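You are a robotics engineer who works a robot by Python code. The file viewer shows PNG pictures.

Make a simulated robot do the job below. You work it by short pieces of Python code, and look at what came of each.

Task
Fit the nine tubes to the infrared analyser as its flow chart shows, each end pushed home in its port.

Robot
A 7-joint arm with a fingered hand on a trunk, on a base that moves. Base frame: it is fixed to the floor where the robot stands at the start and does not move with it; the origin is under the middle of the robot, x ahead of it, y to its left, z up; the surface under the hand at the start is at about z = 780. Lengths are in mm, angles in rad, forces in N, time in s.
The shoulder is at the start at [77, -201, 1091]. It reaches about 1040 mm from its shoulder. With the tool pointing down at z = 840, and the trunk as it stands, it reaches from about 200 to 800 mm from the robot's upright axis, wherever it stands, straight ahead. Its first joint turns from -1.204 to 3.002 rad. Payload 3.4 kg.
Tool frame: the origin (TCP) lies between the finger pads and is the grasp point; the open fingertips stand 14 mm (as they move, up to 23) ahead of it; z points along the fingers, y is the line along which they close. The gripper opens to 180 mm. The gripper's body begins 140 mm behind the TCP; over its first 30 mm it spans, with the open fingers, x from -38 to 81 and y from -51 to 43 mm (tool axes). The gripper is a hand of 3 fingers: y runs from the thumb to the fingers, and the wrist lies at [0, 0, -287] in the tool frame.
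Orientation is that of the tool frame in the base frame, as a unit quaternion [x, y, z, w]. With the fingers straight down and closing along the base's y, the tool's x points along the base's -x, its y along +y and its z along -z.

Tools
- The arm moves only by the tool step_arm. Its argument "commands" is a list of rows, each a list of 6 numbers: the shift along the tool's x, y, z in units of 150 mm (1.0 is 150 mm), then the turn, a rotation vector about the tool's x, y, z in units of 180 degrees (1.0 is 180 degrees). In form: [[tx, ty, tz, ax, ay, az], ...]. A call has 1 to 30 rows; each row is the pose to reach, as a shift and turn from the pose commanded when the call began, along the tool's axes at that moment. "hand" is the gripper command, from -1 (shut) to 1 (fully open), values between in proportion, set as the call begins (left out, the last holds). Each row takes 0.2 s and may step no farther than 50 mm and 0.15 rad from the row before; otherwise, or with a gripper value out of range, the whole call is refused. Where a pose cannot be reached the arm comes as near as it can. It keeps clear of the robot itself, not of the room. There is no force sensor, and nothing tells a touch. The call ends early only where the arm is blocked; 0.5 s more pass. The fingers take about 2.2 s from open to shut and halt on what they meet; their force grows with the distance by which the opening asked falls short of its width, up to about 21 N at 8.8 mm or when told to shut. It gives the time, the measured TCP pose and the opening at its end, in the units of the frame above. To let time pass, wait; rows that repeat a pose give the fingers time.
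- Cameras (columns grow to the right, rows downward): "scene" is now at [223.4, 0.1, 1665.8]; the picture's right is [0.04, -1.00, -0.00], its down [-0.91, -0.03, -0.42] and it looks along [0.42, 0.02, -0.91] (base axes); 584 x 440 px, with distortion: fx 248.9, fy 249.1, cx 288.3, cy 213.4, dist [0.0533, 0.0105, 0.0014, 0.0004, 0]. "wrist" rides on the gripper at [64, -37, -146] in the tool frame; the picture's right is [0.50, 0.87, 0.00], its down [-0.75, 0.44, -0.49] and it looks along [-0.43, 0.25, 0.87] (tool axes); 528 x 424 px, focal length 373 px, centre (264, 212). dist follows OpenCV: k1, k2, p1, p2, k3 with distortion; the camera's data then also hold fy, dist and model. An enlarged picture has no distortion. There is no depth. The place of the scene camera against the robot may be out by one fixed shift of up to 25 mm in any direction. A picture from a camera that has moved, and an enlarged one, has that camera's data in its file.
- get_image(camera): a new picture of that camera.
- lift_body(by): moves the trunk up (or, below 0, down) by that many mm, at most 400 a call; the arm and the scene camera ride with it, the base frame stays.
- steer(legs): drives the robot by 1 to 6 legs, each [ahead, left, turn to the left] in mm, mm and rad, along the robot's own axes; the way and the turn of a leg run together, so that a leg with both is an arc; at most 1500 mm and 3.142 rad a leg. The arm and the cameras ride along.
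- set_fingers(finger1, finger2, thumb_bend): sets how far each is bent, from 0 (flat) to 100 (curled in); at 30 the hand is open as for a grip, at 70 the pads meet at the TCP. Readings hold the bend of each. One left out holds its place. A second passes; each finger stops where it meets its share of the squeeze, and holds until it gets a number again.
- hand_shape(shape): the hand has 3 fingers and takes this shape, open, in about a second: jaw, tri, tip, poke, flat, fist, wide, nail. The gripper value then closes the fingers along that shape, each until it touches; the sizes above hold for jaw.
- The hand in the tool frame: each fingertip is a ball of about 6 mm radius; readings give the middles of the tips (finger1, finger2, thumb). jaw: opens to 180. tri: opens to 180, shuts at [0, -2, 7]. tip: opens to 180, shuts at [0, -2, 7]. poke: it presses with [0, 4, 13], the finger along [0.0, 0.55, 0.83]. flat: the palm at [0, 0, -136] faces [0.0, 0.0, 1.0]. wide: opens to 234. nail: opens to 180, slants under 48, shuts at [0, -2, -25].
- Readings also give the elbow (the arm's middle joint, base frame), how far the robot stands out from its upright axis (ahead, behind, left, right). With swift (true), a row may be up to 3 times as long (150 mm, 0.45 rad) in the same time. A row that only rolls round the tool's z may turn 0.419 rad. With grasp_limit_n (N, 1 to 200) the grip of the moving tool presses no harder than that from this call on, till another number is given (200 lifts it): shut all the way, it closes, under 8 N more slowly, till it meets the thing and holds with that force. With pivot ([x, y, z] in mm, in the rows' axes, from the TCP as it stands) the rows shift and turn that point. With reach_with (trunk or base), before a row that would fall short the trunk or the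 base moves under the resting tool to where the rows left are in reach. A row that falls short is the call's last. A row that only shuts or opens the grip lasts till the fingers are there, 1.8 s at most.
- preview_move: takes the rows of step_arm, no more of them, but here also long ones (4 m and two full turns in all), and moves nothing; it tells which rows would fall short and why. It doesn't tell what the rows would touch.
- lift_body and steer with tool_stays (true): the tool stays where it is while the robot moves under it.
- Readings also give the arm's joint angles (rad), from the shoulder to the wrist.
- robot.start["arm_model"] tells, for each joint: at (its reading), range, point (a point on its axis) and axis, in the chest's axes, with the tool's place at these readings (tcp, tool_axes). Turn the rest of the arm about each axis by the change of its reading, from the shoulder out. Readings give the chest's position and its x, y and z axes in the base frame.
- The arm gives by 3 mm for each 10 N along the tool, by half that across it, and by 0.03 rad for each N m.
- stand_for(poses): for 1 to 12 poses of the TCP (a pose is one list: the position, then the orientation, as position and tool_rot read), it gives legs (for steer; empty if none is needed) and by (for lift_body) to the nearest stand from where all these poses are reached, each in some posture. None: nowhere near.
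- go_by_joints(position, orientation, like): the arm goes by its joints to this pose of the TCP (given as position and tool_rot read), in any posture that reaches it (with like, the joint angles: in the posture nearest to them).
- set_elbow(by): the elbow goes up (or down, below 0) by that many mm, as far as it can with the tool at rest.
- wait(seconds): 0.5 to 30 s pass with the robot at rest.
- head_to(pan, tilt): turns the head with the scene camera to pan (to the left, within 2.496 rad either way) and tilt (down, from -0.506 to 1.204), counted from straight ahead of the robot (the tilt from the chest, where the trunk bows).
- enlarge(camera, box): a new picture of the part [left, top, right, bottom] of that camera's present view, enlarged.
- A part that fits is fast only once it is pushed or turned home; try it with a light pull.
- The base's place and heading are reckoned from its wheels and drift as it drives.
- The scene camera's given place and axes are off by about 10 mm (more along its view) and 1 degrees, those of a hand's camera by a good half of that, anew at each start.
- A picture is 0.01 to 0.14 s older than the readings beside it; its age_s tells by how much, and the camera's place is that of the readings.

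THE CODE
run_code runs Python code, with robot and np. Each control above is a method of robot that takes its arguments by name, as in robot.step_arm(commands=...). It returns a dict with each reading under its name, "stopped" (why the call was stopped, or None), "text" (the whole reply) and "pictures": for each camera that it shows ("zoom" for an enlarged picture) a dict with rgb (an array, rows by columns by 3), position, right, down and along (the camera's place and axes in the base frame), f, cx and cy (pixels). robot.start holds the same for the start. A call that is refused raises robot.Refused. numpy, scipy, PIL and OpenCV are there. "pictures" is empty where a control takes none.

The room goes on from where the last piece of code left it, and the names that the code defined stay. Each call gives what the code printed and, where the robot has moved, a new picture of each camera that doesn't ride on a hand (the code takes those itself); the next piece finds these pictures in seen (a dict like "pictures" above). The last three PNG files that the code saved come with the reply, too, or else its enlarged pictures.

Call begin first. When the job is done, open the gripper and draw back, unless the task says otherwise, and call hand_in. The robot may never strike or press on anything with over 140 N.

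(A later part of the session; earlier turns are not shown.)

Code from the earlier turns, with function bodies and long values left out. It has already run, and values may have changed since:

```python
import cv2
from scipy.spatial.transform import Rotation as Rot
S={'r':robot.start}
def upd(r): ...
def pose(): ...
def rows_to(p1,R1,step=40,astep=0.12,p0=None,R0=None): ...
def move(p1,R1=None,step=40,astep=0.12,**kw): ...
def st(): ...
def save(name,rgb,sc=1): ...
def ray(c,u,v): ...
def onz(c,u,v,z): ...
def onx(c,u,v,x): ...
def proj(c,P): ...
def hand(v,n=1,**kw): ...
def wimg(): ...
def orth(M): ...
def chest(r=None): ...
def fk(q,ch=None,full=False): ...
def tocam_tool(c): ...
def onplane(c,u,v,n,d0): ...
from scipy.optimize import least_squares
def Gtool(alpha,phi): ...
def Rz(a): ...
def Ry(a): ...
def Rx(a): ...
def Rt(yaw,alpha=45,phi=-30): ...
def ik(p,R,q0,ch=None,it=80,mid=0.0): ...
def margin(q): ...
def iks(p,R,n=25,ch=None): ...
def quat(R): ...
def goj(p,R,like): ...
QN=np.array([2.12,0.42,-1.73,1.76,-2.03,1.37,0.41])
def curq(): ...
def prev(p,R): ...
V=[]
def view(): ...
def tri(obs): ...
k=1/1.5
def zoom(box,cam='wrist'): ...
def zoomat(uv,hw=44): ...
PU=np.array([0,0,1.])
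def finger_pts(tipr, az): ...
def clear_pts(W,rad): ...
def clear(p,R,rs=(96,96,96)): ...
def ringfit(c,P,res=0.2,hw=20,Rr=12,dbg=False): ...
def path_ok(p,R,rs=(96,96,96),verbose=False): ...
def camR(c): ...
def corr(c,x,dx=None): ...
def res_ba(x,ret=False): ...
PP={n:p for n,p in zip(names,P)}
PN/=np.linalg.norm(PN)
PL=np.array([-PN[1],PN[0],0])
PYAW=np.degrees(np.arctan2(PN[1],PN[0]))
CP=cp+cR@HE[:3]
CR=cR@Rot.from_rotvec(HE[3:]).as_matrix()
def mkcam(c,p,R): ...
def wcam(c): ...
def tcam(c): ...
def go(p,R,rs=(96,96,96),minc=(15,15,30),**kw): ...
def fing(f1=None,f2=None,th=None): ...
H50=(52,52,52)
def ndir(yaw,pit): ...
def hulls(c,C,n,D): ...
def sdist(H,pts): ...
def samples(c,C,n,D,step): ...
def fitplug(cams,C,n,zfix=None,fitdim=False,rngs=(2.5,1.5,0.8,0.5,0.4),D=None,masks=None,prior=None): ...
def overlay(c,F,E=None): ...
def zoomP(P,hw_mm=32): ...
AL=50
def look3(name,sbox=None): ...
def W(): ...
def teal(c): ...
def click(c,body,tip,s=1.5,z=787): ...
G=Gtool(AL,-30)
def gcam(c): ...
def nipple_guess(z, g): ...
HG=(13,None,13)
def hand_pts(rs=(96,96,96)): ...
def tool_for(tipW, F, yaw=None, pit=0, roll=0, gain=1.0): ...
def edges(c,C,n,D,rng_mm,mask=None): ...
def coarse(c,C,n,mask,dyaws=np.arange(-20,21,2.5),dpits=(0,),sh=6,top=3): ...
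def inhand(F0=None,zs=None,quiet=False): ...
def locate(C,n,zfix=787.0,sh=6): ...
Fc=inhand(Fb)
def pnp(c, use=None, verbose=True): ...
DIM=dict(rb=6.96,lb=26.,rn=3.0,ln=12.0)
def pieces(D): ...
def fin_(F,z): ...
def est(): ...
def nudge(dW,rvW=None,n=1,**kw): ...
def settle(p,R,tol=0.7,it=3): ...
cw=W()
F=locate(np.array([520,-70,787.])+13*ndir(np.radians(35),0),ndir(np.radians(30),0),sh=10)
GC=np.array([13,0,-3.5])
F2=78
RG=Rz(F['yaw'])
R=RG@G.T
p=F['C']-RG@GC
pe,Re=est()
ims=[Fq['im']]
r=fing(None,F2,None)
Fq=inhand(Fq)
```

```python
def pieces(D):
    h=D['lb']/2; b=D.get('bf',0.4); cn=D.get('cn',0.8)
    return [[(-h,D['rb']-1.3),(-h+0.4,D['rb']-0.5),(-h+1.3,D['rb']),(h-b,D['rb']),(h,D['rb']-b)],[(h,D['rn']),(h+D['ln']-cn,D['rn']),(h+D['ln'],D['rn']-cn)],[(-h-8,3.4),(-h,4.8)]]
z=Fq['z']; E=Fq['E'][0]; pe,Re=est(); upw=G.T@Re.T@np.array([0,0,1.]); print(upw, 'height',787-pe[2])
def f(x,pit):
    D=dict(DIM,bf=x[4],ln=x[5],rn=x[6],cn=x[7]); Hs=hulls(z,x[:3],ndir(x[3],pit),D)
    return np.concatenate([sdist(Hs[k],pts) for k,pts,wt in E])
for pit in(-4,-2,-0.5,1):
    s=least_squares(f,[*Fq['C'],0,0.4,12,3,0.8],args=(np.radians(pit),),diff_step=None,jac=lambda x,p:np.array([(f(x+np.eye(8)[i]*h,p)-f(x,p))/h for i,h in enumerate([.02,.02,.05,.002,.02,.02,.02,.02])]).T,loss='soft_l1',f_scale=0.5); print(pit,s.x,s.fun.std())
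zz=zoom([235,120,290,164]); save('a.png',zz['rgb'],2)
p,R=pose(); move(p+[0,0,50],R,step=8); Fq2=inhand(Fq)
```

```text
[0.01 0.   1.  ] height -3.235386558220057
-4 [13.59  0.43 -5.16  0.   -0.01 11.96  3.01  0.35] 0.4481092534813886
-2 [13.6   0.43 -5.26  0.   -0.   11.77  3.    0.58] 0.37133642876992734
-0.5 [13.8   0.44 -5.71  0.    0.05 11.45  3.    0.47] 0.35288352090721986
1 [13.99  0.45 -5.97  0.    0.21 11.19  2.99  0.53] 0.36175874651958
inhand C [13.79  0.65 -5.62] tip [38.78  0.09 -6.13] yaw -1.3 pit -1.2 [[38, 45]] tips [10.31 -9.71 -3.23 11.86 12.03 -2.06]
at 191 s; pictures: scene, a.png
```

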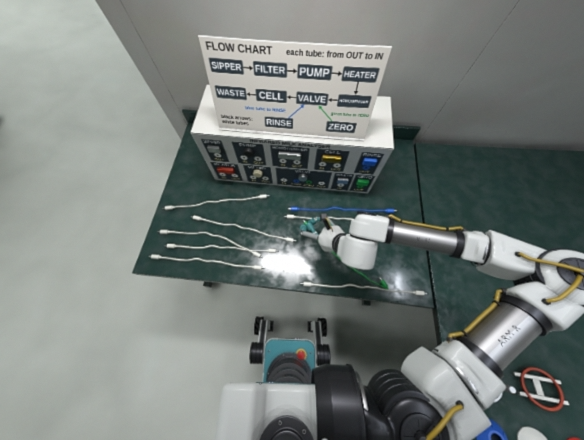

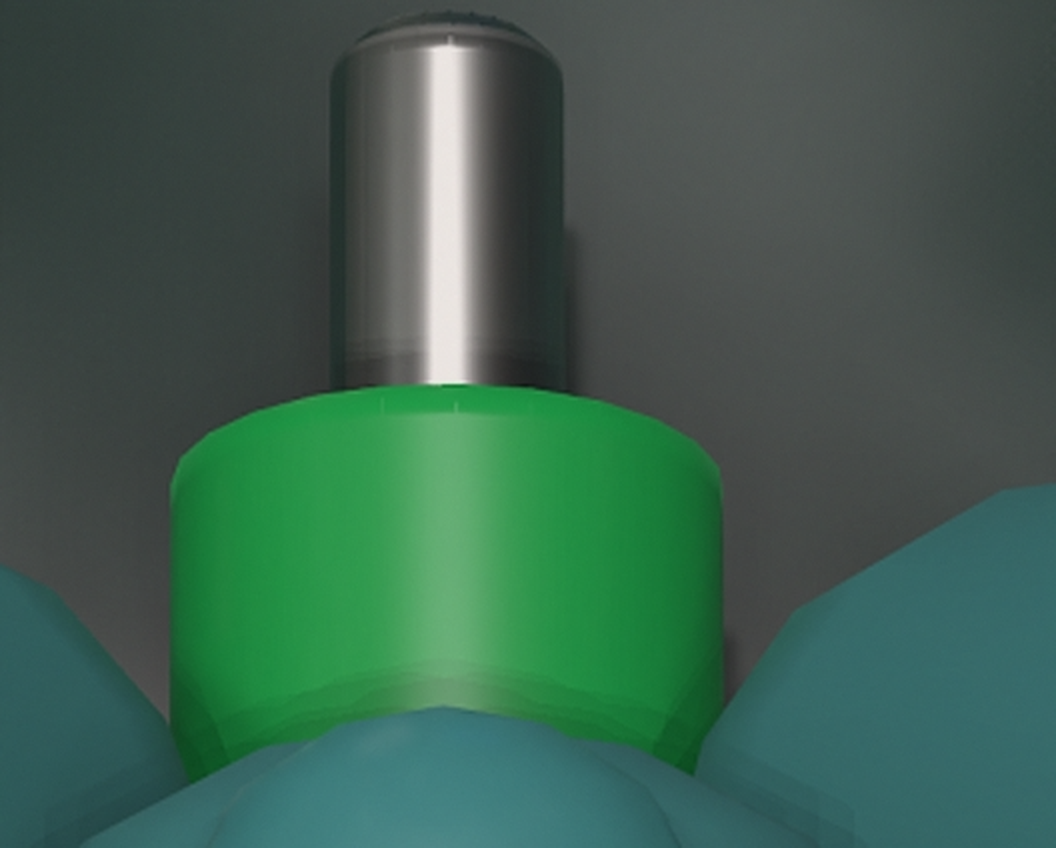

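```python
DIM=dict(rb=6.93,lb=26.,rn=3.0,ln=11.6,bf=0.05,cn=0.5)
_edges0=edges
NOEND=[False]
def edges(c,C,n,D,rng_mm,mask=None):
    out=_edges0(c,C,n,D,rng_mm,mask)
    if NOEND[0]:
        k,e,wt=out[1]
        if len(e):
            a,b=proj(c,C+13*n),proj(c,C+24.6*n); t=(e-a)@(b-a)/((b-a)@(b-a)); out[1]=(k,e,wt*np.where(t>0.9,0.03,0.5))
    return out
_inhand0=inhand
def inhand(*a,**k):
    NOEND[0]=True
    try: return _inhand0(*a,**k)
    finally: NOEND[0]=False
Ft=inhand(Fq,zs=Fq['z']); Fq2=inhand(Fq2)
go((590,-60,860),Rt(10,AL),HG,step=25)
p,R=tool_for(PP['vz']-25*PN,Fq2,gain=0); go(p,R,HG,step=20,astep=0.1); upd(robot.wait(seconds=0.5)); st()
def state(port,F0,show=True):
    F=inhand(F0); c,ob,dx=pnp(W()); R=camR(c)@CR.T; p=c['position']-R@CP
    RG=R@G; tip=p+RG@F['tip']; n=RG@F['n']; PF=np.array([PN,PL,PU])
    F.update(p=p,R=R,tipW=tip,nW=n,rel=PF@(tip-PP[port]),ang=np.degrees([np.arctan2(n@PL,n@PN),np.arcsin(n[2])]),c=c)
    print('  tip rel port (in,left,up)',F['rel'],'yaw,pitch',F['ang']); return F
Fq=state('vz',Fq2)
save('a.png',np.hstack([Fq['im'],Fq['c']['rgb']]))
```

```text
inhand C [13.53  0.44 -4.98] tip [38.52  0.44 -5.41] yaw 0.0 pit -1.0 [[43, 40]] tips [10.31 -9.71 -3.23 11.86 12.03 -2.06]
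inhand C [13.51  0.65 -5.37] tip [38.49  0.05 -4.42] yaw -1.4 pit 2.2 [[42, 45]] tips [10.31 -9.71 -3.23 11.86 12.03 -2.06]
t 194.4 pos [657.6, -60.0, 832.5] q [0.898, -0.281, 0.332, -0.072] w 6.8 J [1.854, 0.553, -1.794, 1.904, -2.225, 1.339, 0.52] elbow [404.7, -378.2, 1160.5]
inhand C [13.77  0.7  -5.83] tip [38.68  0.29 -3.74] yaw -0.9 pit 4.8 [[45, 42]] tips [10.31 -9.71 -3.23 11.86 12.03 -2.06]
pnp ['vin', 'vz', 'vout'] [ 0.45  0.02 -0.27] [ 0.04 -0.01  0.01] res 0.28
  tip rel port (in,left,up) [-22.75   2.71  -0.36] yaw,pitch [-0.89  4.54]
at 194 s; pictures: scene, a.png
```

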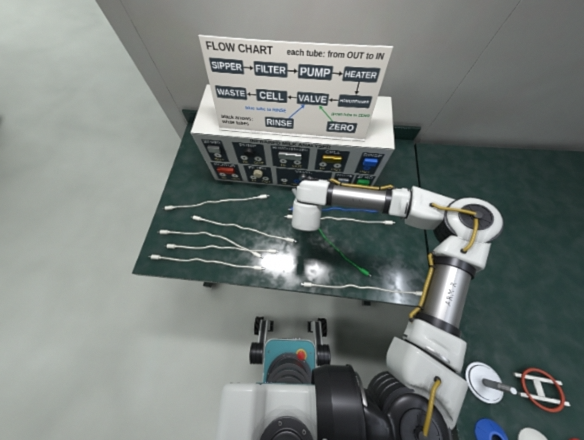

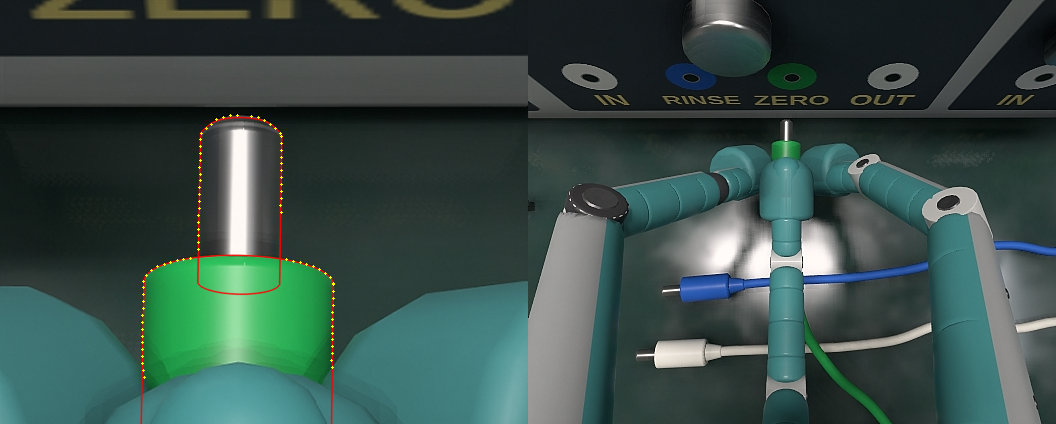

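```python
PF=np.array([PN,PL,PU])
K=tri([(Fq['c'],201,48),(wcam(V[1]),456*k,313*k),(wcam(V[0]),153*k,323*k)]); print('valve knob face',PF@(K-PP['vz']))
K=tri([(wcam(V[2]),504*k,304*k),(wcam(V[1]),146*k,306*k)]); print('filter knob face',PF@(K-PP['fin']))
K=tri([(wcam(V[0]),193*k,81*k),(wcam(V[1]),637*k,68*k)]); print('cell block top left',PF@(K-PP['cin']))
K=tri([(wcam(V[0]),204*k,145*k),(wcam(V[1]),623*k,130*k)]); print('cell block bottom left',PF@(K-PP['cin']))
BIAS=1.0
def state(port,F0):
    F=inhand(F0); c,ob,dx=pnp(W()); R=camR(c)@CR.T; p=c['position']-R@CP
    d=G.T@CP-F['C']; d/=np.linalg.norm(d)
    RG=R@G; tip=p+RG@(F['C']+24.7*F['n']+BIAS*d); n=RG@F['n']
    F.update(p=p,R=R,tipW=tip,nW=n,rel=PF@(tip-PP[port]),ang=np.degrees([np.arctan2(n@PL,n@PN),np.arcsin(n[2])]),c=c)
    print('  tip rel port (in,left,up)',F['rel'],'yaw,pitch',F['ang']); return F
def shift(d,dyaw=0,dpit=0,F=None,n=None):
    # shift in panel axes; turn about the plug's tip
    dW=PF.T@np.array(d,float); rv=np.radians(dyaw*PU-dpit*PL)
    if dyaw or dpit:
        a=F['p']-F['tipW']; dW=dW+Rot.from_rotvec(rv).apply(a)-a
    n=n or int(max(1,np.ceil(np.linalg.norm(dW)/5),np.ceil(np.linalg.norm(rv)/0.05)))
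    return nudge(dW,rv,n)
Fq=state('vz',Fq)
shift(np.array([-10,0,0])-Fq['rel'],-Fq['ang'][0],-2,Fq); Fq=state('vz',Fq)
shift(np.array([-4,0,0])-Fq['rel']); Fq=state('vz',Fq)
z=zoom([212,60,312,165]); save('a.png',np.hstack([Fq['im'],Fq['c']['rgb'],z['rgb']]))
```

```text
valve knob face [-13.    25.46  41.57]
filter knob face [-12.64 -24.39  42.11]
cell block top left [-6.16  7.52 51.1 ]
cell block bottom left [-12.97   7.64  28.69]
inhand C [13.76  0.7  -5.8 ] tip [38.67  0.29 -3.72] yaw -1.0 pit 4.8 [[44, 43]] tips [10.31 -9.71 -3.23 11.86 12.03 -2.06]
pnp ['vin', 'vz', 'vout'] [ 0.45  0.   -0.28] [ 0.04 -0.01  0.01] res 0.32
  tip rel port (in,left,up) [-23.35   2.69   0.59] yaw,pitch [-0.89  4.51]
inhand C [13.54  0.71 -5.22] tip [38.45  0.23 -3.2 ] yaw -1.1 pit 4.6 [[45, 47]] tips [10.31 -9.71 -3.23 11.86 12.03 -2.06]
pnp ['vin', 'vout'] [1.28 0.55 0.22] [ 0.04 -0.03 -0.05] res 0.07
  tip rel port (in,left,up) [-9.86 -1.28  0.2 ] yaw,pitch [-0.06  2.4 ]
inhand C [13.43  0.7  -5.  ] tip [38.35  0.22 -3.  ] yaw -1.1 pit 4.6 [[45, 46]] tips [10.31 -9.71 -3.23 11.86 12.03 -2.06]
pnp ['vin', 'vout'] [ 1.56 -0.3   0.08] [-0.02 -0.03  0.01] res 0.04
  tip rel port (in,left,up) [-4.16  0.42  0.13] yaw,pitch [-0.12  2.27]
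at 196 s; pictures: scene, a.png
```

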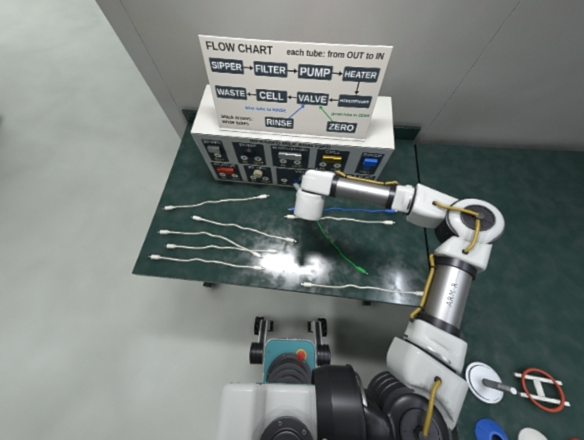

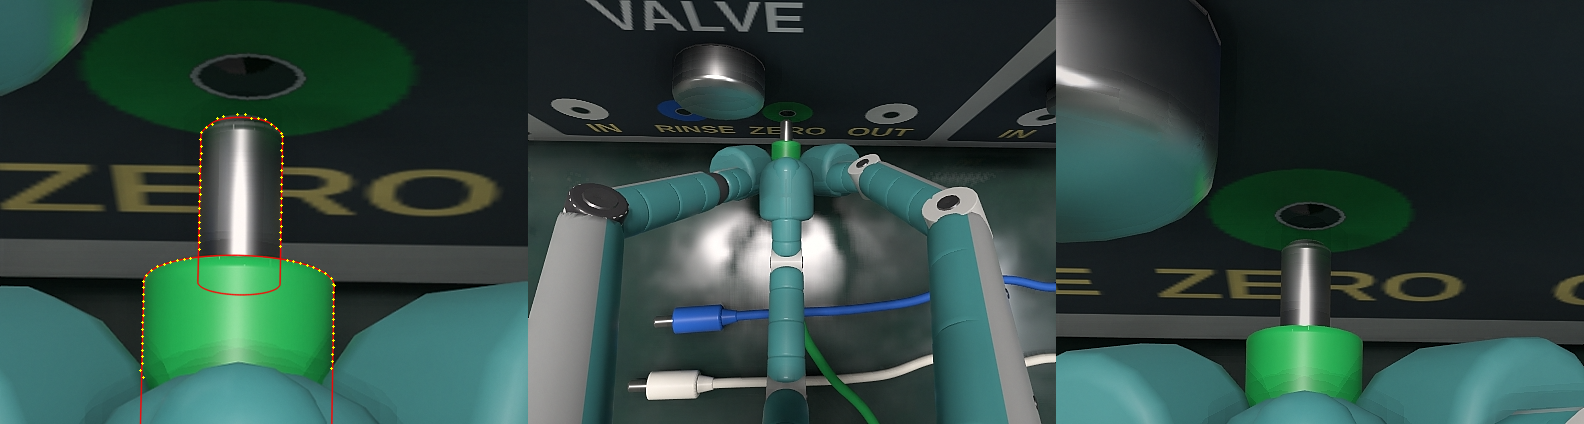

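```python
ims=[]
for d in ([4,-0.4,0],[3,0,0],[3,0,0]):
    r=shift(d); Fq=state('vz',Fq); ims.append(Fq['im']); print('   tool',PF@(Fq['p']-PP['vz']))
save('a.png',np.hstack(ims))
```

```text
inhand C [13.02  0.67 -5.41] tip [37.95  0.11 -3.61] yaw -1.3 pit 4.1 [[43, 46]] tips [10.31 -9.71 -3.23 10.01 11.38 -1.52]
pnp ['vin', 'vout'] [ 1.13 -0.16 -0.08] [-0.03 -0.02  0.05] res 0.07
  tip rel port (in,left,up) [-1.04  0.37 -0.76] yaw,pitch [-0.22  1.8 ]
   tool [-38.26  -0.39   3.45]
inhand C [10.86  0.69 -6.55] tip [35.73 -0.68 -4.33] yaw -3.1 pit 5.1 [[35, 44]] tips [  8.56 -10.19  -3.91  10.01  11.38  -1.52]
pnp ['vin', 'vout'] [ 1.3  -0.7   0.18] [-0.02 -0.03  0.  ] res 0.03
  tip rel port (in,left,up) [-0.83  0.2  -1.54] yaw,pitch [-2.03  2.79]
   tool [-35.83   0.24   3.28]
inhand C [ 9.24  1.03 -7.67] tip [34.13 -0.63 -6.09] yaw -3.8 pit 3.6 [[27, 47]] tips [ 6.22 -9.78 -4.7  10.01 11.38 -1.52]
pnp ['vin', 'vout'] [ 1.82 -1.02 -0.16] [-0.04 -0.02  0.02] res 0.05
  tip rel port (in,left,up) [-0.62 -0.04 -2.34] yaw,pitch [-2.71  1.26]
   tool [-33.95  -0.     4.19]
at 199 s; pictures: scene, a.png
```

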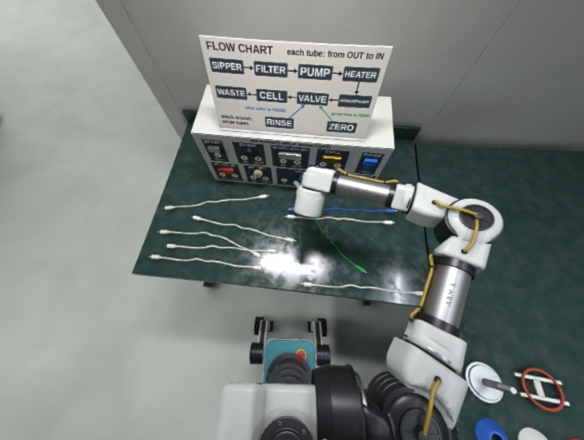

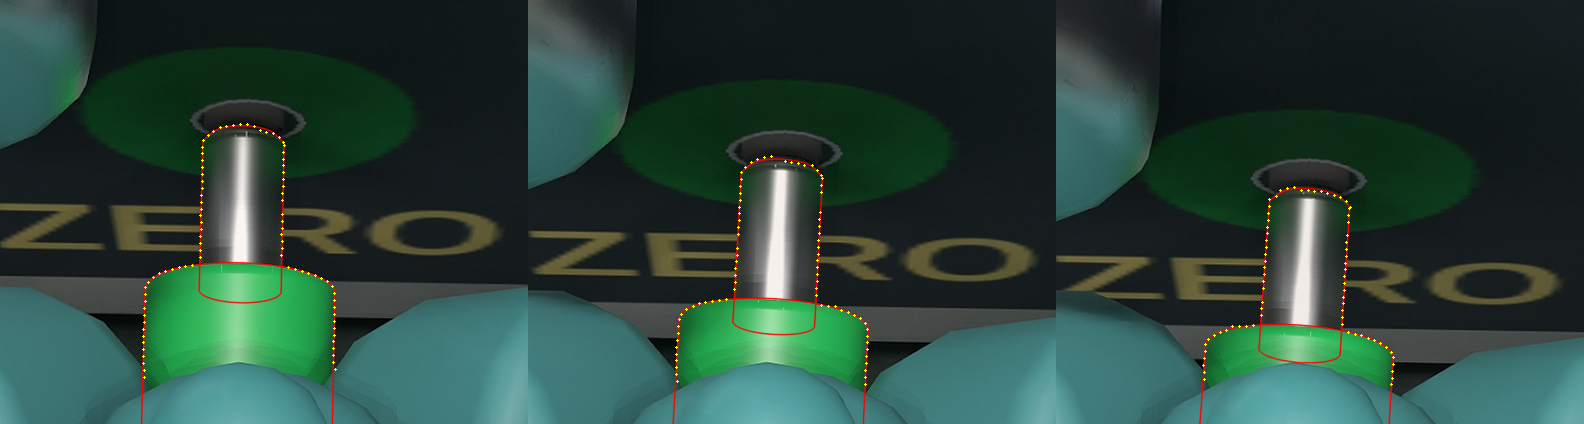

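```python
ims=[]
r=shift([-9,0,0]); Fq=state('vz',Fq); ims.append(Fq['im']); print('   tool',PF@(Fq['p']-PP['vz']))
r=shift(np.array([-2.5,0,2.3])-Fq['rel']); Fq=state('vz',Fq); ims.append(Fq['im']); print('   tool',PF@(Fq['p']-PP['vz']))
r=shift(np.array([1,0,2.3])-Fq['rel']); Fq=state('vz',Fq); ims.append(Fq['im']); print('   tool',PF@(Fq['p']-PP['vz']))
save('a.png',np.hstack(ims))
```

```text
inhand C [10.68  1.46 -6.5 ] tip [35.47 -0.49 -3.93] yaw -4.5 pit 5.9 [[33, 47]] tips [ 7.75 -9.18 -4.72 11.3  12.37 -2.  ]
pnp ['vin', 'vout'] [0.45 0.3  0.13] [-0.02 -0.01  0.08] res 0.08
  tip rel port (in,left,up) [-5.24 -0.37 -1.33] yaw,pitch [-3.46  3.64]
   tool [-39.99  -0.46   3.06]
inhand C [10.54  1.46 -6.28] tip [35.39 -0.32 -4.18] yaw -4.1 pit 4.8 [[34, 49]] tips [ 7.75 -9.18 -4.72 11.3  12.37 -2.  ]
pnp ['vin', 'vout'] [ 1.49 -0.5  -0.41] [-0.03 -0.02  0.01] res 0.03
  tip rel port (in,left,up) [-3.38  0.2   1.89] yaw,pitch [-3.04  2.59]
   tool [-38.04  -0.08   6.49]
inhand C [13.05  1.28 -7.79] tip [37.58 -0.87 -3.45] yaw -5.0 pit 10.0 [[31, 31]] tips [ 7.75 -9.18 -4.72 11.3  12.37 -2.  ]
pnp ['vin', 'vout'] [ 1.07  0.07 -0.07] [-0.01 -0.02  0.02] res 0.04
  tip rel port (in,left,up) [3.39 0.07 3.5 ] yaw,pitch [-3.93  7.74]
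   tool [-33.48   0.32   7.51]
at 204 s; pictures: scene, a.png
```

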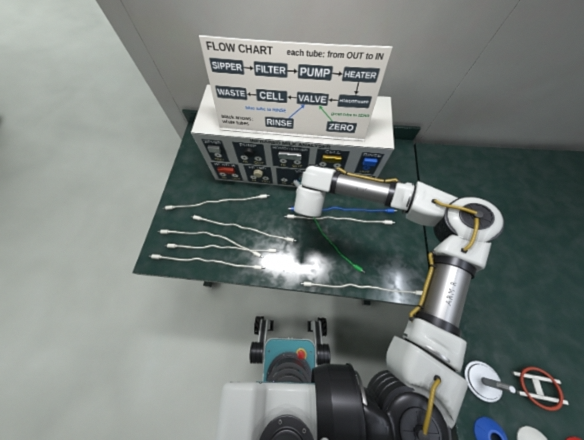

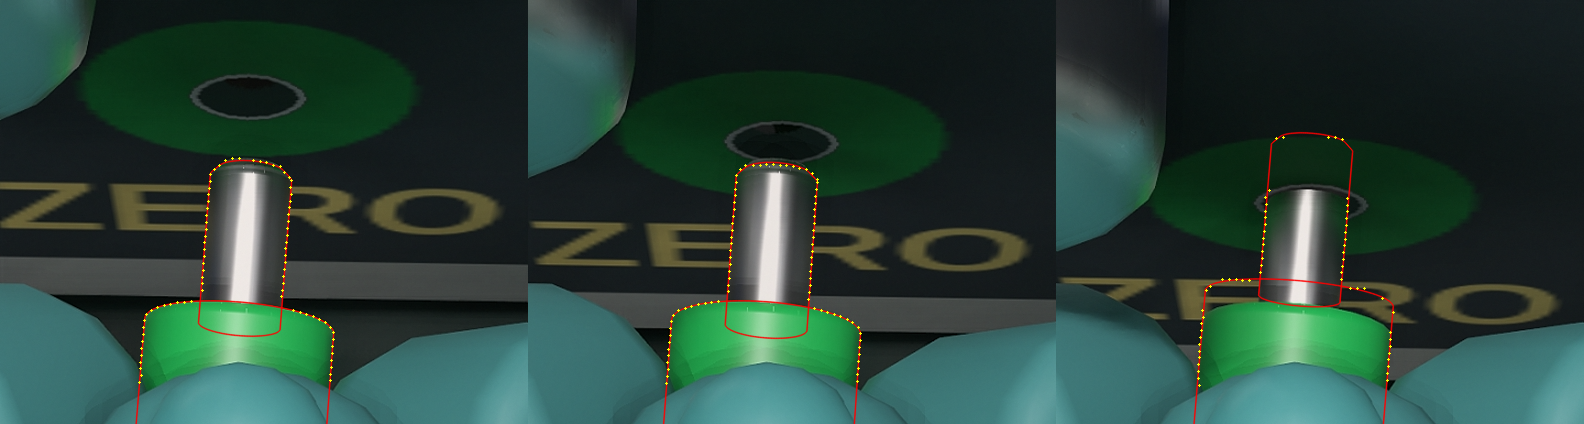

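```python
def peek(port):
    c,ob,dx=pnp(W(),verbose=False); R=camR(c)@CR.T; p=c['position']-R@CP
    print('   tool',PF@(p-PP[port]),'tips',(np.array(S['r']['fingertips'])@G)[[0,2]].ravel(),len(ob))
    return zoom([222,102,302,166])['rgb']
ims=[]
for d in (3,3,3):
    r=shift([d,0,-0.2]); ims.append(peek('vz'))
save('a.png',np.hstack(ims))
```

```text
tool [-30.31  -0.35   7.32] tips [  8.51 -10.15  -1.47   8.93   8.21  -1.65] 2
   tool [-27.35   0.08   7.05] tips [  8.51 -10.15  -1.47   8.93   8.21  -1.65] 2
   tool [-24.56   0.41   6.55] tips [  8.51 -10.15  -1.47   8.93   8.21  -1.65] 1
at 207 s; pictures: scene, a.png
```

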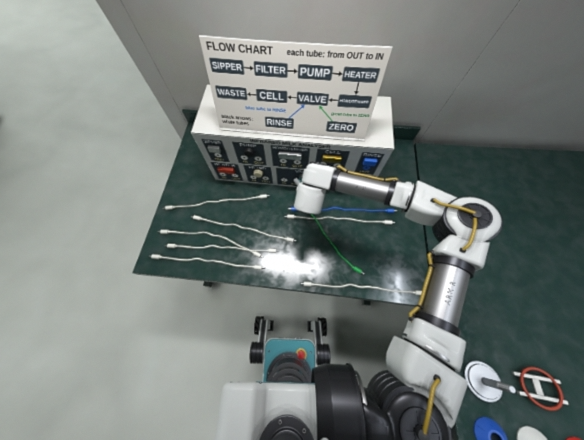

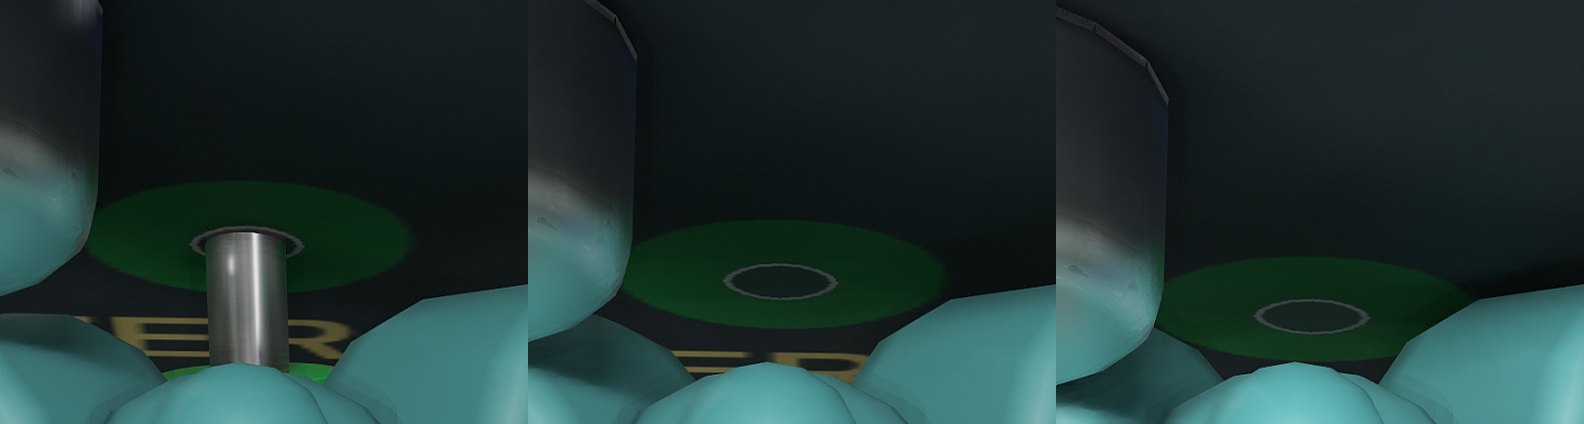

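```python
r=shift([-60,0,25],n=5); fing(55,55,55)
go((600,-60,880),Rt(PYAW,45),H50)
cw=W(); save('a.png',cw['rgb'],1.5)
```

```text
at 211 s; pictures: scene, a.png
```

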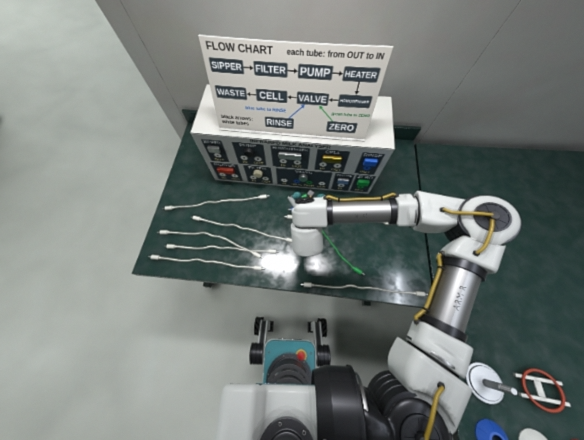

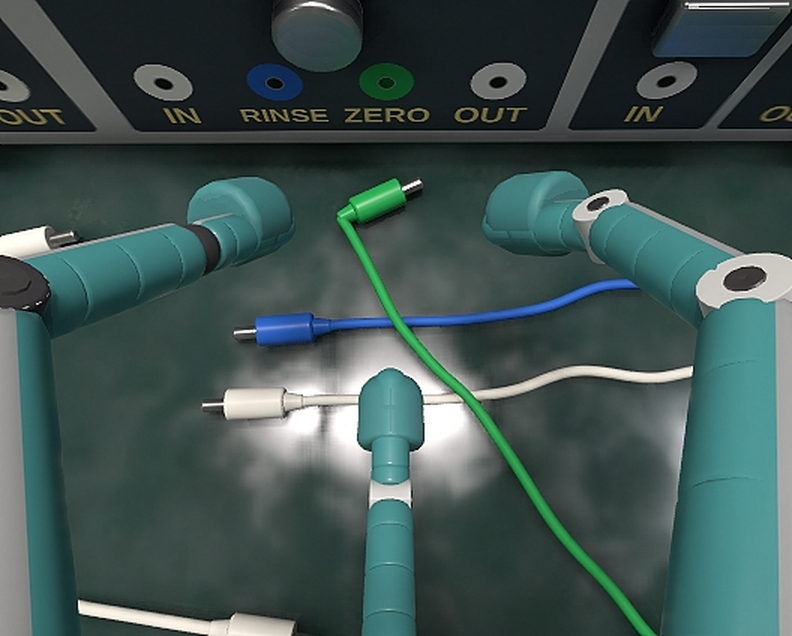

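```python
def anchored_zoom(P,hw=32):
    c0=W(); c,ob,dx=pnp(c0); z=zoomP(P,hw); return mkcam(z,c['position'],camR(c))
Cb=np.array([619.15,-10.31,787]); zs=[]
for p,R in [((600,-60,880),Rt(PYAW,45)),((610,50,890),Rt(PYAW,35)),((600,-20,900),Rz(-5)@Rx(-25)@Rt(0,35)),((600,-20,900),Rz(-5)@Rx(20)@Rt(0,35)),((600,-60,890),Rt(10,28))]:
    try:
        go(p,R,H50); upd(robot.wait(seconds=0.5)); zs.append(anchored_zoom(Cb))
    except RuntimeError as ex: print(ex)
ms=[teal(z) for z in zs]
cs=coarse(zs[0],Cb,ndir(np.radians(88),0),ms[0]); C0=onz(zs[0],*proj(zs[0],cs[0][1]),787)
F=fitplug(zs,C0,cs[0][2],masks=ms,rngs=(2,1.2,0.7)); F=fitplug(zs,F['C'],F['n'],masks=ms,fitdim=True,rngs=(0.6,0.4,0.3)); print(F['C'],F['n'],F['D'],F['inl'])
save('a.png',np.hstack([overlay(z,F,e) for z,e in zip(zs,F['E'])]),0.65)
```

```text
pnp ['vin', 'vr', 'vz', 'vout', 'win'] [ 0.66 -0.43  0.32] [-0.07 -0.03 -0.05] res 0.63
pnp ['fin', 'fout', 'vin', 'vr', 'vz', 'vout'] [-0.08 -0.01  0.29] [-0.03 -0.   -0.05] res 0.45
pnp ['cout', 'vin', 'vr', 'vz'] [0.24 0.61 0.19] [-0.04 -0.    0.05] res 0.35
pnp ['vin', 'vr', 'vz', 'vout'] [ 0.22 -0.66  0.27] [-0.04 -0.01 -0.03] res 0.45
pnp ['fin', 'fout', 'vin', 'vr', 'vz'] [-0.2  -0.72  0.28] [-0.02 -0.    0.03] res 0.37
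[619.93 -10.94 785.38] [-0.  1.  0.] {'rb': np.float64(6.997813811879181), 'lb': np.float64(26.119960853833607), 'rn': np.float64(2.990646467381068), 'ln': np.float64(11.474071797083138), 'bf': 0.05, 'cn': 0.5} [[126, 47], [126, 29], [126, 38], [124, 13], [125, 42]]
at 220 s; pictures: scene, a.png
```

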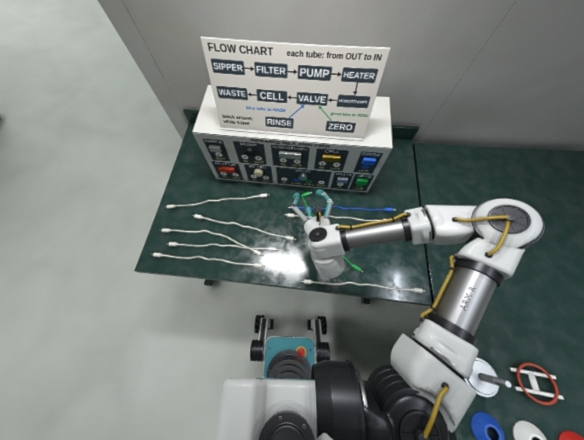

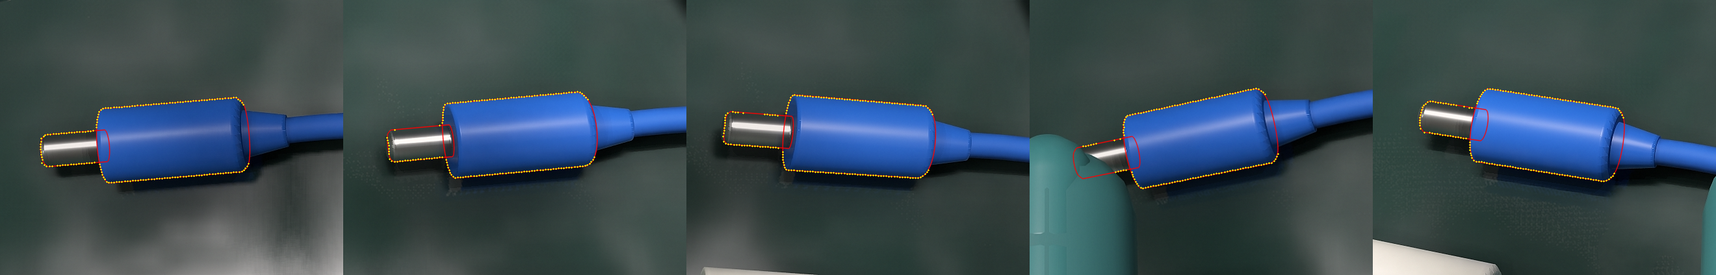

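```python
ZT=778.35; ZP=785.35; BIAS=0.0
DIM=dict(rb=7.0,lb=26.1,rn=3.0,ln=11.5,bf=0.05,cn=0.5)
go((540,-20,860),Rt(20,AL),H50); fing(60,78,60); r=fing(66,None,66); print(np.array(r['fingertips'])@G)
R=Rt(20,AL); p=np.array([530,-25,796.]); move(p,R,step=15); settle(p,R)
for i in range(14):
    r=nudge([0,0,-1.2]); pe,Re=est(); print(i,round(796-1.2*(i+1),1),pe,(np.array(r['fingertips'])@G)[[0,2]].ravel())
    if pe[2]-(796-1.2*(i+1))>3: break
save('a.png',look3(None))
nudge([0,0,40],n=3)
```

```text
[[ 10.64 -13.9   -0.73]
 [  6.38   0.35  16.97]
 [ 11.72  13.48  -1.13]]
0 794.8 [528.71 -25.06 795.42] [ 10.64 -13.9   -0.73  11.72  13.48  -1.13]
1 793.6 [529.74 -24.92 793.85] [ 10.64 -13.9   -0.73  11.72  13.48  -1.13]
2 792.4 [529.53 -25.8  793.48] [ 10.64 -13.9   -0.73  11.72  13.48  -1.13]
3 791.2 [528.46 -24.77 793.36] [ 10.64 -13.9   -0.73  11.72  13.48  -1.13]
4 790.0 [529.11 -24.95 790.87] [ 10.64 -13.9   -0.73  11.72  13.48  -1.13]
5 788.8 [528.53 -24.07 788.91] [ 10.64 -13.9   -0.73  11.72  13.48  -1.13]
6 787.6 [529.12 -24.86 789.06] [ 10.64 -13.9   -0.73  11.72  13.48  -1.13]
7 786.4 [528.95 -24.98 788.72] [ 10.94 -13.68   0.18  11.72  13.48  -1.13]
8 785.2 [528.79 -24.46 787.78] [ 10.94 -13.68   0.18  11.72  13.48  -1.13]
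9 784.0 [529.43 -24.58 788.01] [  9.86 -13.28  -0.86  11.72  13.48  -1.13]
at 234 s; pictures: scene, a.png
```

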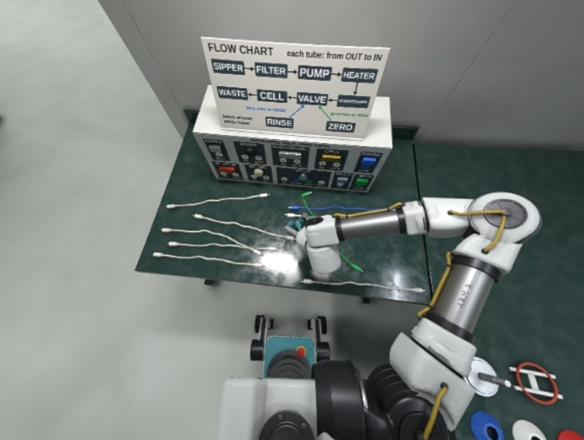

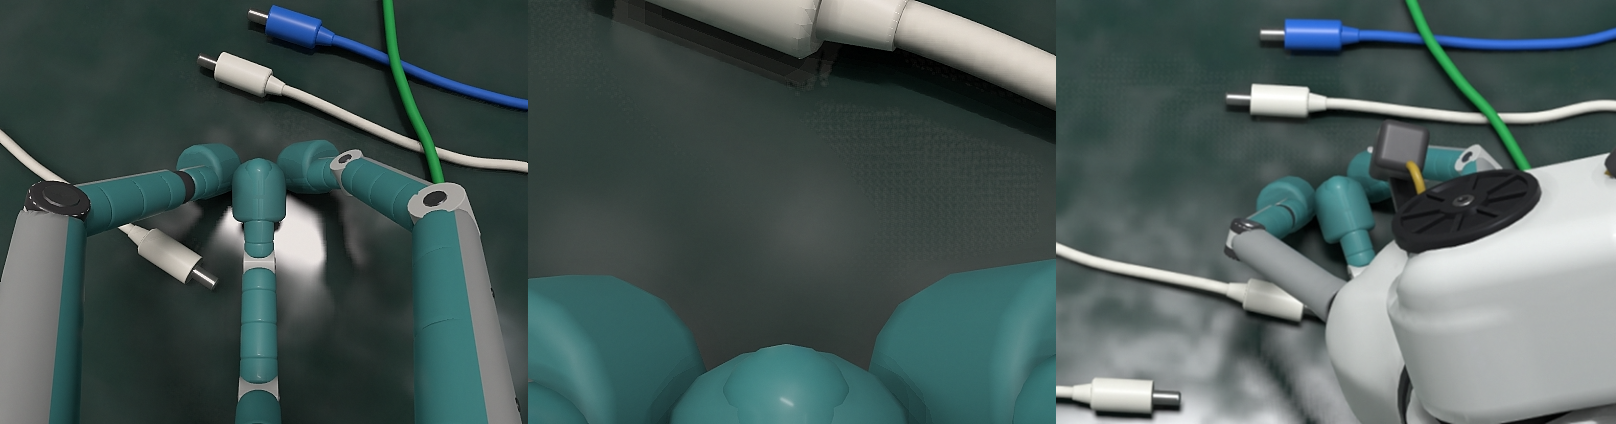

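```python
go((540,-20,900),Rt(10,AL),H50,minc=(15,5,30))
HC=np.array(seen['scene']['position']); print(HC)
def sightpose(p,alpha,phi,roll):
    s=p-HC; s/=np.linalg.norm(s); l=np.cross([0,0,1.],s); l/=np.linalg.norm(l); u=np.cross(s,l)
    return np.array([s,l,u]).T@Rx(roll)@Gtool(alpha,phi).T
p=np.array([520,20,1150.])
for al,phi in [(30,90),(50,90),(70,90),(90,90),(45,-90),(65,-90),(30,-30),(50,-30),(70,-30),(90,-30),(45,150),(65,150)]:
    out=[]
    for roll in range(0,360,30):
        R=sightpose(p,al,phi,roll); q,e=ik(p,R,curq(),mid=0.4)
        if e<1 and margin(q)>0.1 and q[5]>0.1: out.append((roll,round(float(margin(q)),2),int(clear(p,R)[0])))
    print(al,phi,out)
```

```text
[ 174.4   -3.  1709.4]
30 90 [(0, 0.24, 152), (30, 0.41, 142), (60, 0.6, 121), (90, 0.57, 121), (120, 0.35, 140), (150, 0.23, 164), (180, 0.29, 161), (210, 0.31, 164), (240, 0.27, 163), (270, 0.11, 132), (330, 0.13, 126)]
50 90 [(30, 0.3, 99), (60, 0.65, 120), (90, 0.55, 117), (120, 0.22, 131), (210, 0.16, 173), (240, 0.14, 150)]
70 90 [(30, 0.13, 0), (60, 0.61, 62), (90, 0.59, 116), (120, 0.24, 123)]
90 90 [(60, 0.51, 2), (90, 0.7, 114), (150, 0.14, 134)]
45 -90 [(0, 0.12, 111), (30, 0.35, 113), (60, 0.67, 121), (90, 0.55, 139), (180, 0.13, 182), (210, 0.25, 172), (240, 0.17, 151)]
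65 -90 [(30, 0.2, 25), (60, 0.66, 80), (90, 0.56, 132)]
30 -30 [(0, 0.27, 123), (30, 0.42, 129), (60, 0.6, 121), (90, 0.57, 121), (120, 0.35, 140), (180, 0.29, 161), (210, 0.34, 164), (240, 0.26, 163), (270, 0.21, 132), (300, 0.17, 118), (330, 0.19, 126)]
50 -30 [(30, 0.32, 78), (60, 0.65, 120), (90, 0.55, 117), (120, 0.22, 131), (210, 0.22, 173), (240, 0.14, 150)]
70 -30 [(30, 0.15, 0), (60, 0.64, 62), (90, 0.58, 116)]
90 -30 [(60, 0.54, 2), (90, 0.65, 105), (120, 0.27, 118)]
45 150 [(30, 0.18, 113), (60, 0.55, 121), (90, 0.55, 139), (120, 0.24, 149), (180, 0.13, 182), (210, 0.24, 172), (240, 0.17, 151)]
65 150 [(60, 0.47, 80), (90, 0.6, 132), (120, 0.22, 146)]
at 235 s; pictures: scene
```

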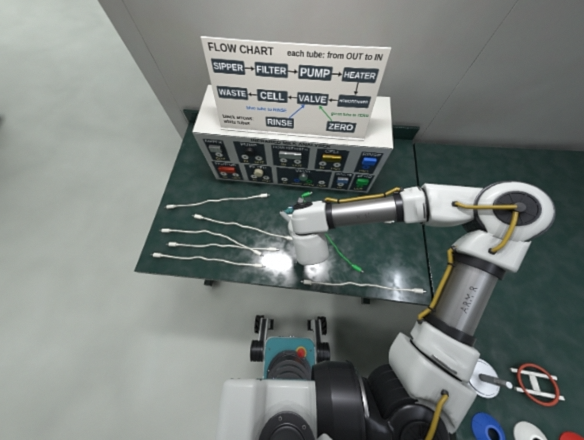

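```python
def headview(alpha,phi,span=45,res=0.2):
    c=robot.get_image(camera='scene')['pictures']['scene']; p,R=pose(); P=p+R@np.array([0,0,0.]); uv=proj(c,P); d=(P-c['position'])@c['along']; hw=max(49,span*1.5*c['f']/d)
    z=zoom([uv[0]-hw,uv[1]-hw*0.76,uv[0]+hw,uv[1]+hw*0.76],'scene'); RG=R@Gtool(alpha,phi)
    g=np.arange(-span,span,res); X,Y=np.meshgrid(g,g); Wp=P-X[...,None]*RG[:,1]-Y[...,None]*RG[:,2]; uv=proj(z,Wp.reshape(-1,3)).reshape(len(g),len(g),2).astype(np.float32)
    im=cv2.remap(z['rgb'],uv[...,0],uv[...,1],cv2.INTER_CUBIC)
    for t in range(0,len(g),50): im[t,::5]=255; im[::5,t]=255
    cv2.putText(im,'%d %d'%(alpha,phi),(5,25),0,0.8,(255,255,0),2)
    s=P-c['position']; print(alpha,phi,'off',np.degrees(np.arccos(s@RG[:,0]/np.linalg.norm(s))))
    return im
p=np.array([520,20,1150.]); ims=[]
fing(64,20,64)
go((520,0,1050),Rt(10,60))
for al in (30,50,70,90):
    HC=robot.get_image(camera='scene')['pictures']['scene']['position']
    go(p,sightpose(p,al,-30,90)); ims.append(headview(al,-30))
fing(64,64,20)
for al in (65,45):
    HC=robot.get_image(camera='scene')['pictures']['scene']['position']
    go(p,sightpose(p,al,-90,90)); ims.append(headview(al,-90))
save('a.png',np.vstack([np.hstack(ims[:3]),np.hstack(ims[3:])]))
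```

```text
30 -30 off 0.19806315624799986
50 -30 off 0.39622923066559224
70 -30 off 0.12246390590997519
90 -30 off 0.24712822742786594
65 -90 off 0.08102037434612133
45 -90 off 0.22112367812899708
at 251 s; pictures: scene, a.png
```

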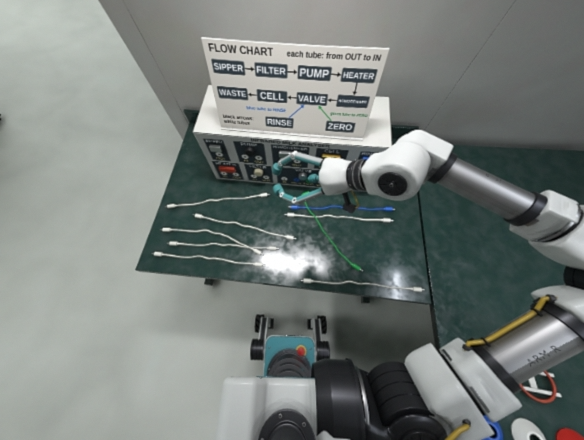

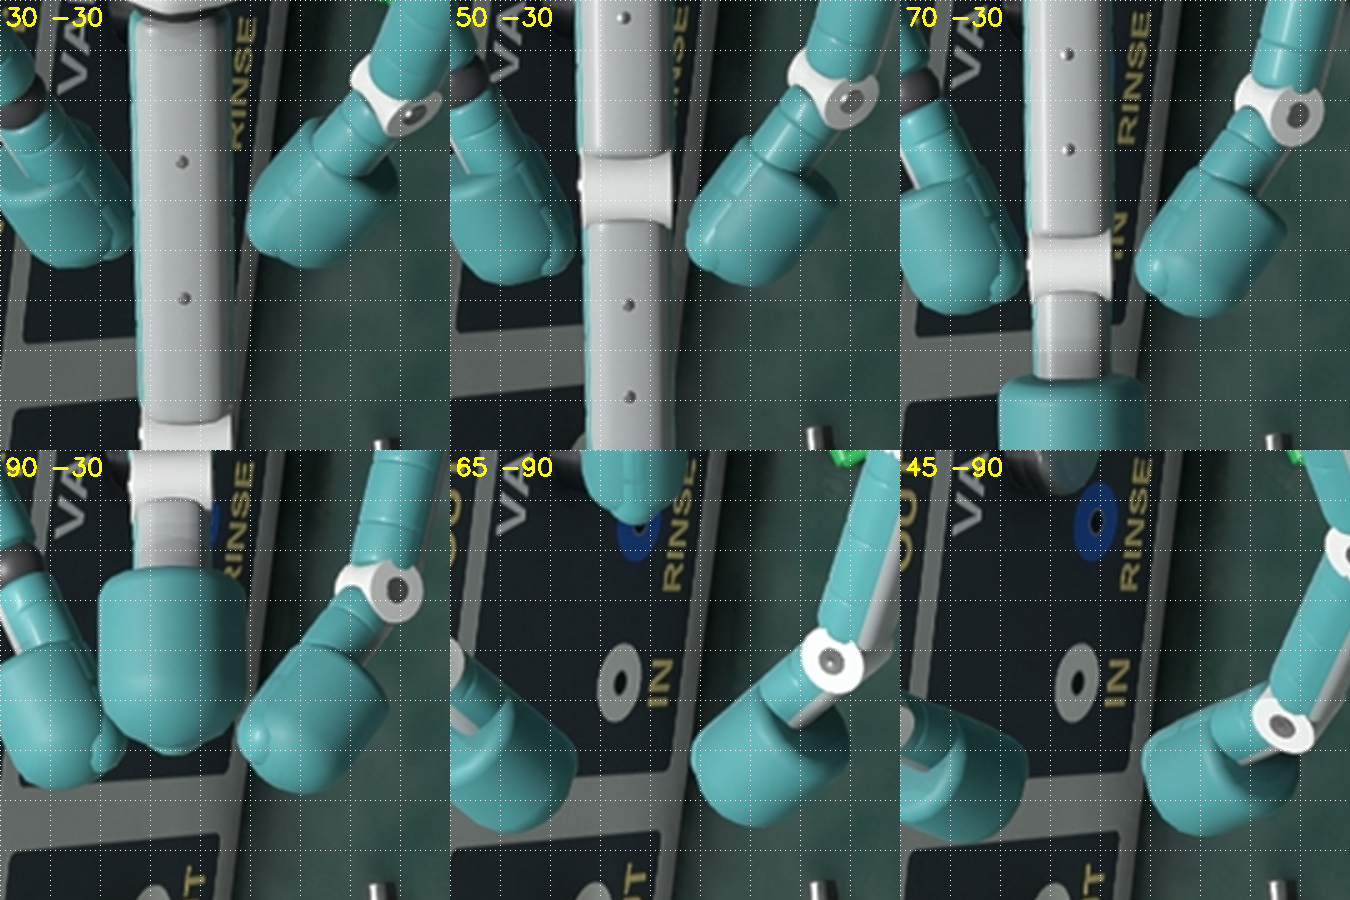

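```python
fing(55,55,55)
go((520,0,1100),Rt(60,50),H50); go((520,-20,1000),Rt(10,50),H50); st(); print(S['r']['chest position'],S['r']['trunk travel left (down, up)'])
cp0,cR0=chest()
picks={'A':(677,105,-80),'B':(491,4,-101),'C':(428,118,-120),'D':(445,66,-92),'E':(385,112,-95),'F':(585,4,88),'G':(335,-60,88),'blue':(620,-11,90),'r1':(520,-400,-90),'r2':(450,-300,-130),'l1':(520,400,90),'l2':(450,300,130)}
def reach(p,yaw,al,ch,q=None):
    q,e=ik(np.array([560,-50,900.])+ch[0]-cp0,Rt(0,al),QN,ch,it=30)
    p0=np.array([560,-50,900.])+ch[0]-cp0
    for s in(0.33,0.66,1): q,e=ik(p0+(p-p0)*s,Rt(yaw*s,al),q,ch,it=30 if s<1 else 50,mid=0.3)
    return margin(q) if e<2 else -1
for d in [(0,0,0),(0,0,120),(-80,100,0),(-80,200,0),(0,200,80),(-50,150,80),(0,300,80)]:
    ch=(cp0+d,cR0)
    print(d,' '.join('%s %.2f'%(n,reach(np.array([x_,y_,790.]),yw,47,ch)) for n,(x_,y_,yw) in picks.items()),'|',' '.join('%s %.2f'%(n,reach(PP[n]-25*PN,PYAW,50,ch)) for n in('sip','hein','hin','rinse','zout')))
```

```text
Traceback (most recent call last):
  File "code45", line 3, in <module>
    go((520,0,1100),Rt(60,50),H50); go((520,-20,1000),Rt(10,50),H50); st(); print(S['r']['chest position'],S['r']['trunk travel left (down, up)'])
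    ~~^^^^^^^^^^^^^^^^^^^^^^^^^^^^
  File "code19", line 6, in go
    raise RuntimeError('path not ok %s'%np.array(ok))
RuntimeError: path not ok [142.57 274.86 192.85  94.67   0.02]
at 252 s; pictures: scene
```

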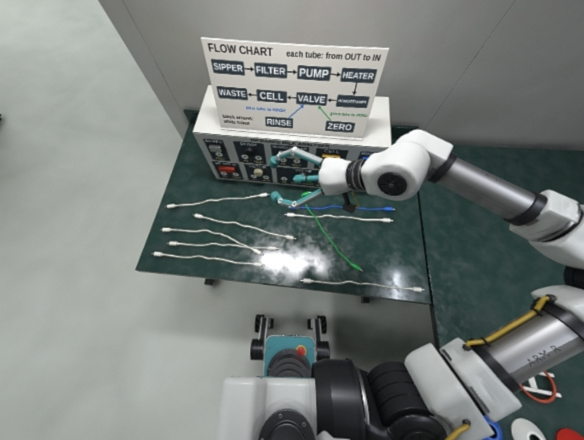

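```python
st()
def follow(poses,step=40,astep=0.12,**kw):
    # go through a list of world poses in as few calls as possible
    seq=[]; p0,R0=pose()
    for p,R in poses:
        rv=Rot.from_matrix(R0.T@R).as_rotvec(); n=int(max(1,np.ceil(np.linalg.norm(p-p0)/step),np.ceil(np.linalg.norm(rv)/astep)))
        seq+=[(p0+(p-p0)*i/n,R0@Rot.from_rotvec(rv*i/n).as_matrix()) for i in range(1,n+1)]; p0,R0=np.array(p,float),R
    while seq:
        p0,R0=pose(); rows=[]
        while seq and len(rows)<30:
            rv=Rot.from_matrix(R0.T@seq[0][1]).as_rotvec()
            if np.linalg.norm(rv)>2.4: break
            rows.append([float(x) for x in np.r_[R0.T@(seq[0][0]-p0)/150,rv/np.pi]]); seq.pop(0)
        r=upd(robot.step_arm(commands=rows,**kw))
        if 'out of reach' in r['text'] or r.get('stopped'):
            print([l for l in r['text'].split('\n') if 'out of reach' in l]); raise RuntimeError('short')
    return r
qa=curq(); p1=np.array([520,-20,1050.]); qb,e=ik(p1,Rt(10,50),QN,mid=0.4); print(qb,e)
ps=[]
for s in np.linspace(0,1,7)[1:]:
    pp,RR=fk(qa*(1-s)+qb*s); pp=pose()[0]*(1-s)+p1*s; ps.append((pp,RR)); print(pp,RR[:,2],np.array(clear(pp,RR,H50)))
follow(ps); st(); print(S['r']['chest position'],S['r']['trunk travel left (down, up)'])
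cp0,cR0=chest()
picks={'A':(677,105,-80),'B':(491,4,-101),'C':(428,118,-120),'D':(445,66,-92),'E':(385,112,-95),'F':(585,4,88),'G':(335,-60,88),'blue':(620,-11,90),'r1':(520,-400,-90),'r2':(450,-300,-130),'l1':(520,400,90),'l2':(450,300,130)}
def reach(p,yaw,al,ch,q=None):
    q,e=ik(np.array([560,-50,900.])+ch[0]-cp0,Rt(0,al),QN,ch,it=30)
    p0=np.array([560,-50,900.])+ch[0]-cp0
    for s in(0.33,0.66,1): q,e=ik(p0+(p-p0)*s,Rt(yaw*s,al),q,ch,it=30 if s<1 else 50,mid=0.3)
    return margin(q) if e<2 else -1
for d in [(0,0,0),(0,0,120),(-80,100,0),(-80,200,0),(0,200,80),(-50,150,80),(0,300,80)]:
    ch=(cp0+d,cR0)
    print(d,' '.join('%s %.2f'%(n,reach(np.array([x_,y_,790.]),yw,47,ch)) for n,(x_,y_,yw) in picks.items()),'|',' '.join('%s %.2f'%(n,reach(PP[n]-25*PN,PYAW,50,ch)) for n in('sip','hein','hin','rinse','zout')))
```

```text
t 252.0 pos [521.1, 20.4, 1149.0] q [-0.136, 0.884, 0.377, 0.24] w 72.3 J [2.386, 0.958, -1.92, 1.998, -0.927, 0.714, 2.155] elbow [259.5, -498.3, 1281.0]
[ 2.21  0.64 -1.58  2.17 -1.76  1.44  0.35] 0.004860457574803126
[ 520.92   13.67 1132.5 ] [ 0.3   0.63 -0.71] [151.82 317.99]
[ 520.73    6.93 1116.  ] [ 0.31  0.52 -0.79] [144.55 294.31]
[ 520.55    0.2  1099.5 ] [ 0.36  0.4  -0.84] [143.9  280.22]
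[ 520.37   -6.53 1083.  ] [ 0.44  0.29 -0.85] [148.14 274.43]
[ 520.18  -13.27 1066.5 ] [ 0.53  0.19 -0.83] [155.06 249.22]
[ 520.  -20. 1050.] [ 0.63  0.11 -0.77] [144.23 224.86]
t 258.3 pos [520.6, -21.3, 1050.2] q [0.925, -0.165, 0.32, -0.119] w 54.5 J [2.505, 0.597, -1.895, 2.173, -1.646, 1.194, 0.393] elbow [301.5, -391.3, 1368.8]
[43.1, -4.9, 1134.9] [-243.0, 299.0]
(0, 0, 0) A -1.00 B 0.14 C 0.02 D 0.09 E 0.02 F 0.95 G 0.22 blue 0.81 r1 0.24 r2 0.17 l1 0.31 l2 0.40 | sip 0.06 hein 0.02 hin 0.67 rinse 0.62 zout 0.60
(0, 0, 120) A -1.00 B 0.16 C -1.00 D 0.08 E -1.00 F 0.75 G 0.43 blue 0.62 r1 0.35 r2 0.25 l1 0.27 l2 0.34 | sip 0.04 hein -1.00 hin 0.67 rinse 0.61 zout 0.38
(-80, 100, 0) A -1.00 B 0.16 C 0.04 D 0.18 E 0.17 F 0.63 G 0.51 blue 0.49 r1 0.34 r2 0.14 l1 0.49 l2 0.40 | sip 0.26 hein 0.19 hin 0.77 rinse 0.87 zout 0.79
(-80, 200, 0) A 0.11 B 0.21 C 0.14 D 0.24 E 0.24 F 0.46 G 0.34 blue 0.31 r1 0.44 r2 0.16 l1 0.73 l2 0.36 | sip 0.53 hein 0.47 hin 0.80 rinse 0.94 zout 0.96
(0, 200, 80) A 0.32 B 0.26 C 0.24 D 0.28 E 0.28 F 0.45 G 0.08 blue 0.35 r1 0.47 r2 0.23 l1 0.80 l2 0.42 | sip 0.59 hein 0.50 hin 0.67 rinse 0.83 zout 0.81
(-50, 150, 80) A -1.00 B 0.23 C 0.15 D 0.24 E 0.23 F 0.48 G 0.37 blue 0.35 r1 0.46 r2 0.23 l1 0.62 l2 0.34 | sip 0.42 hein 0.34 hin 0.71 rinse 0.87 zout 0.74
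(0, 300, 80) A 0.37 B 0.26 C 0.26 D 0.27 E 0.29 F 0.25 G -1.00 blue 0.14 r1 0.53 r2 0.28 l1 0.93 l2 0.31 | sip 0.73 hein 0.54 hin 0.70 rinse 1.05 zout 1.17
at 258 s; pictures: scene
```

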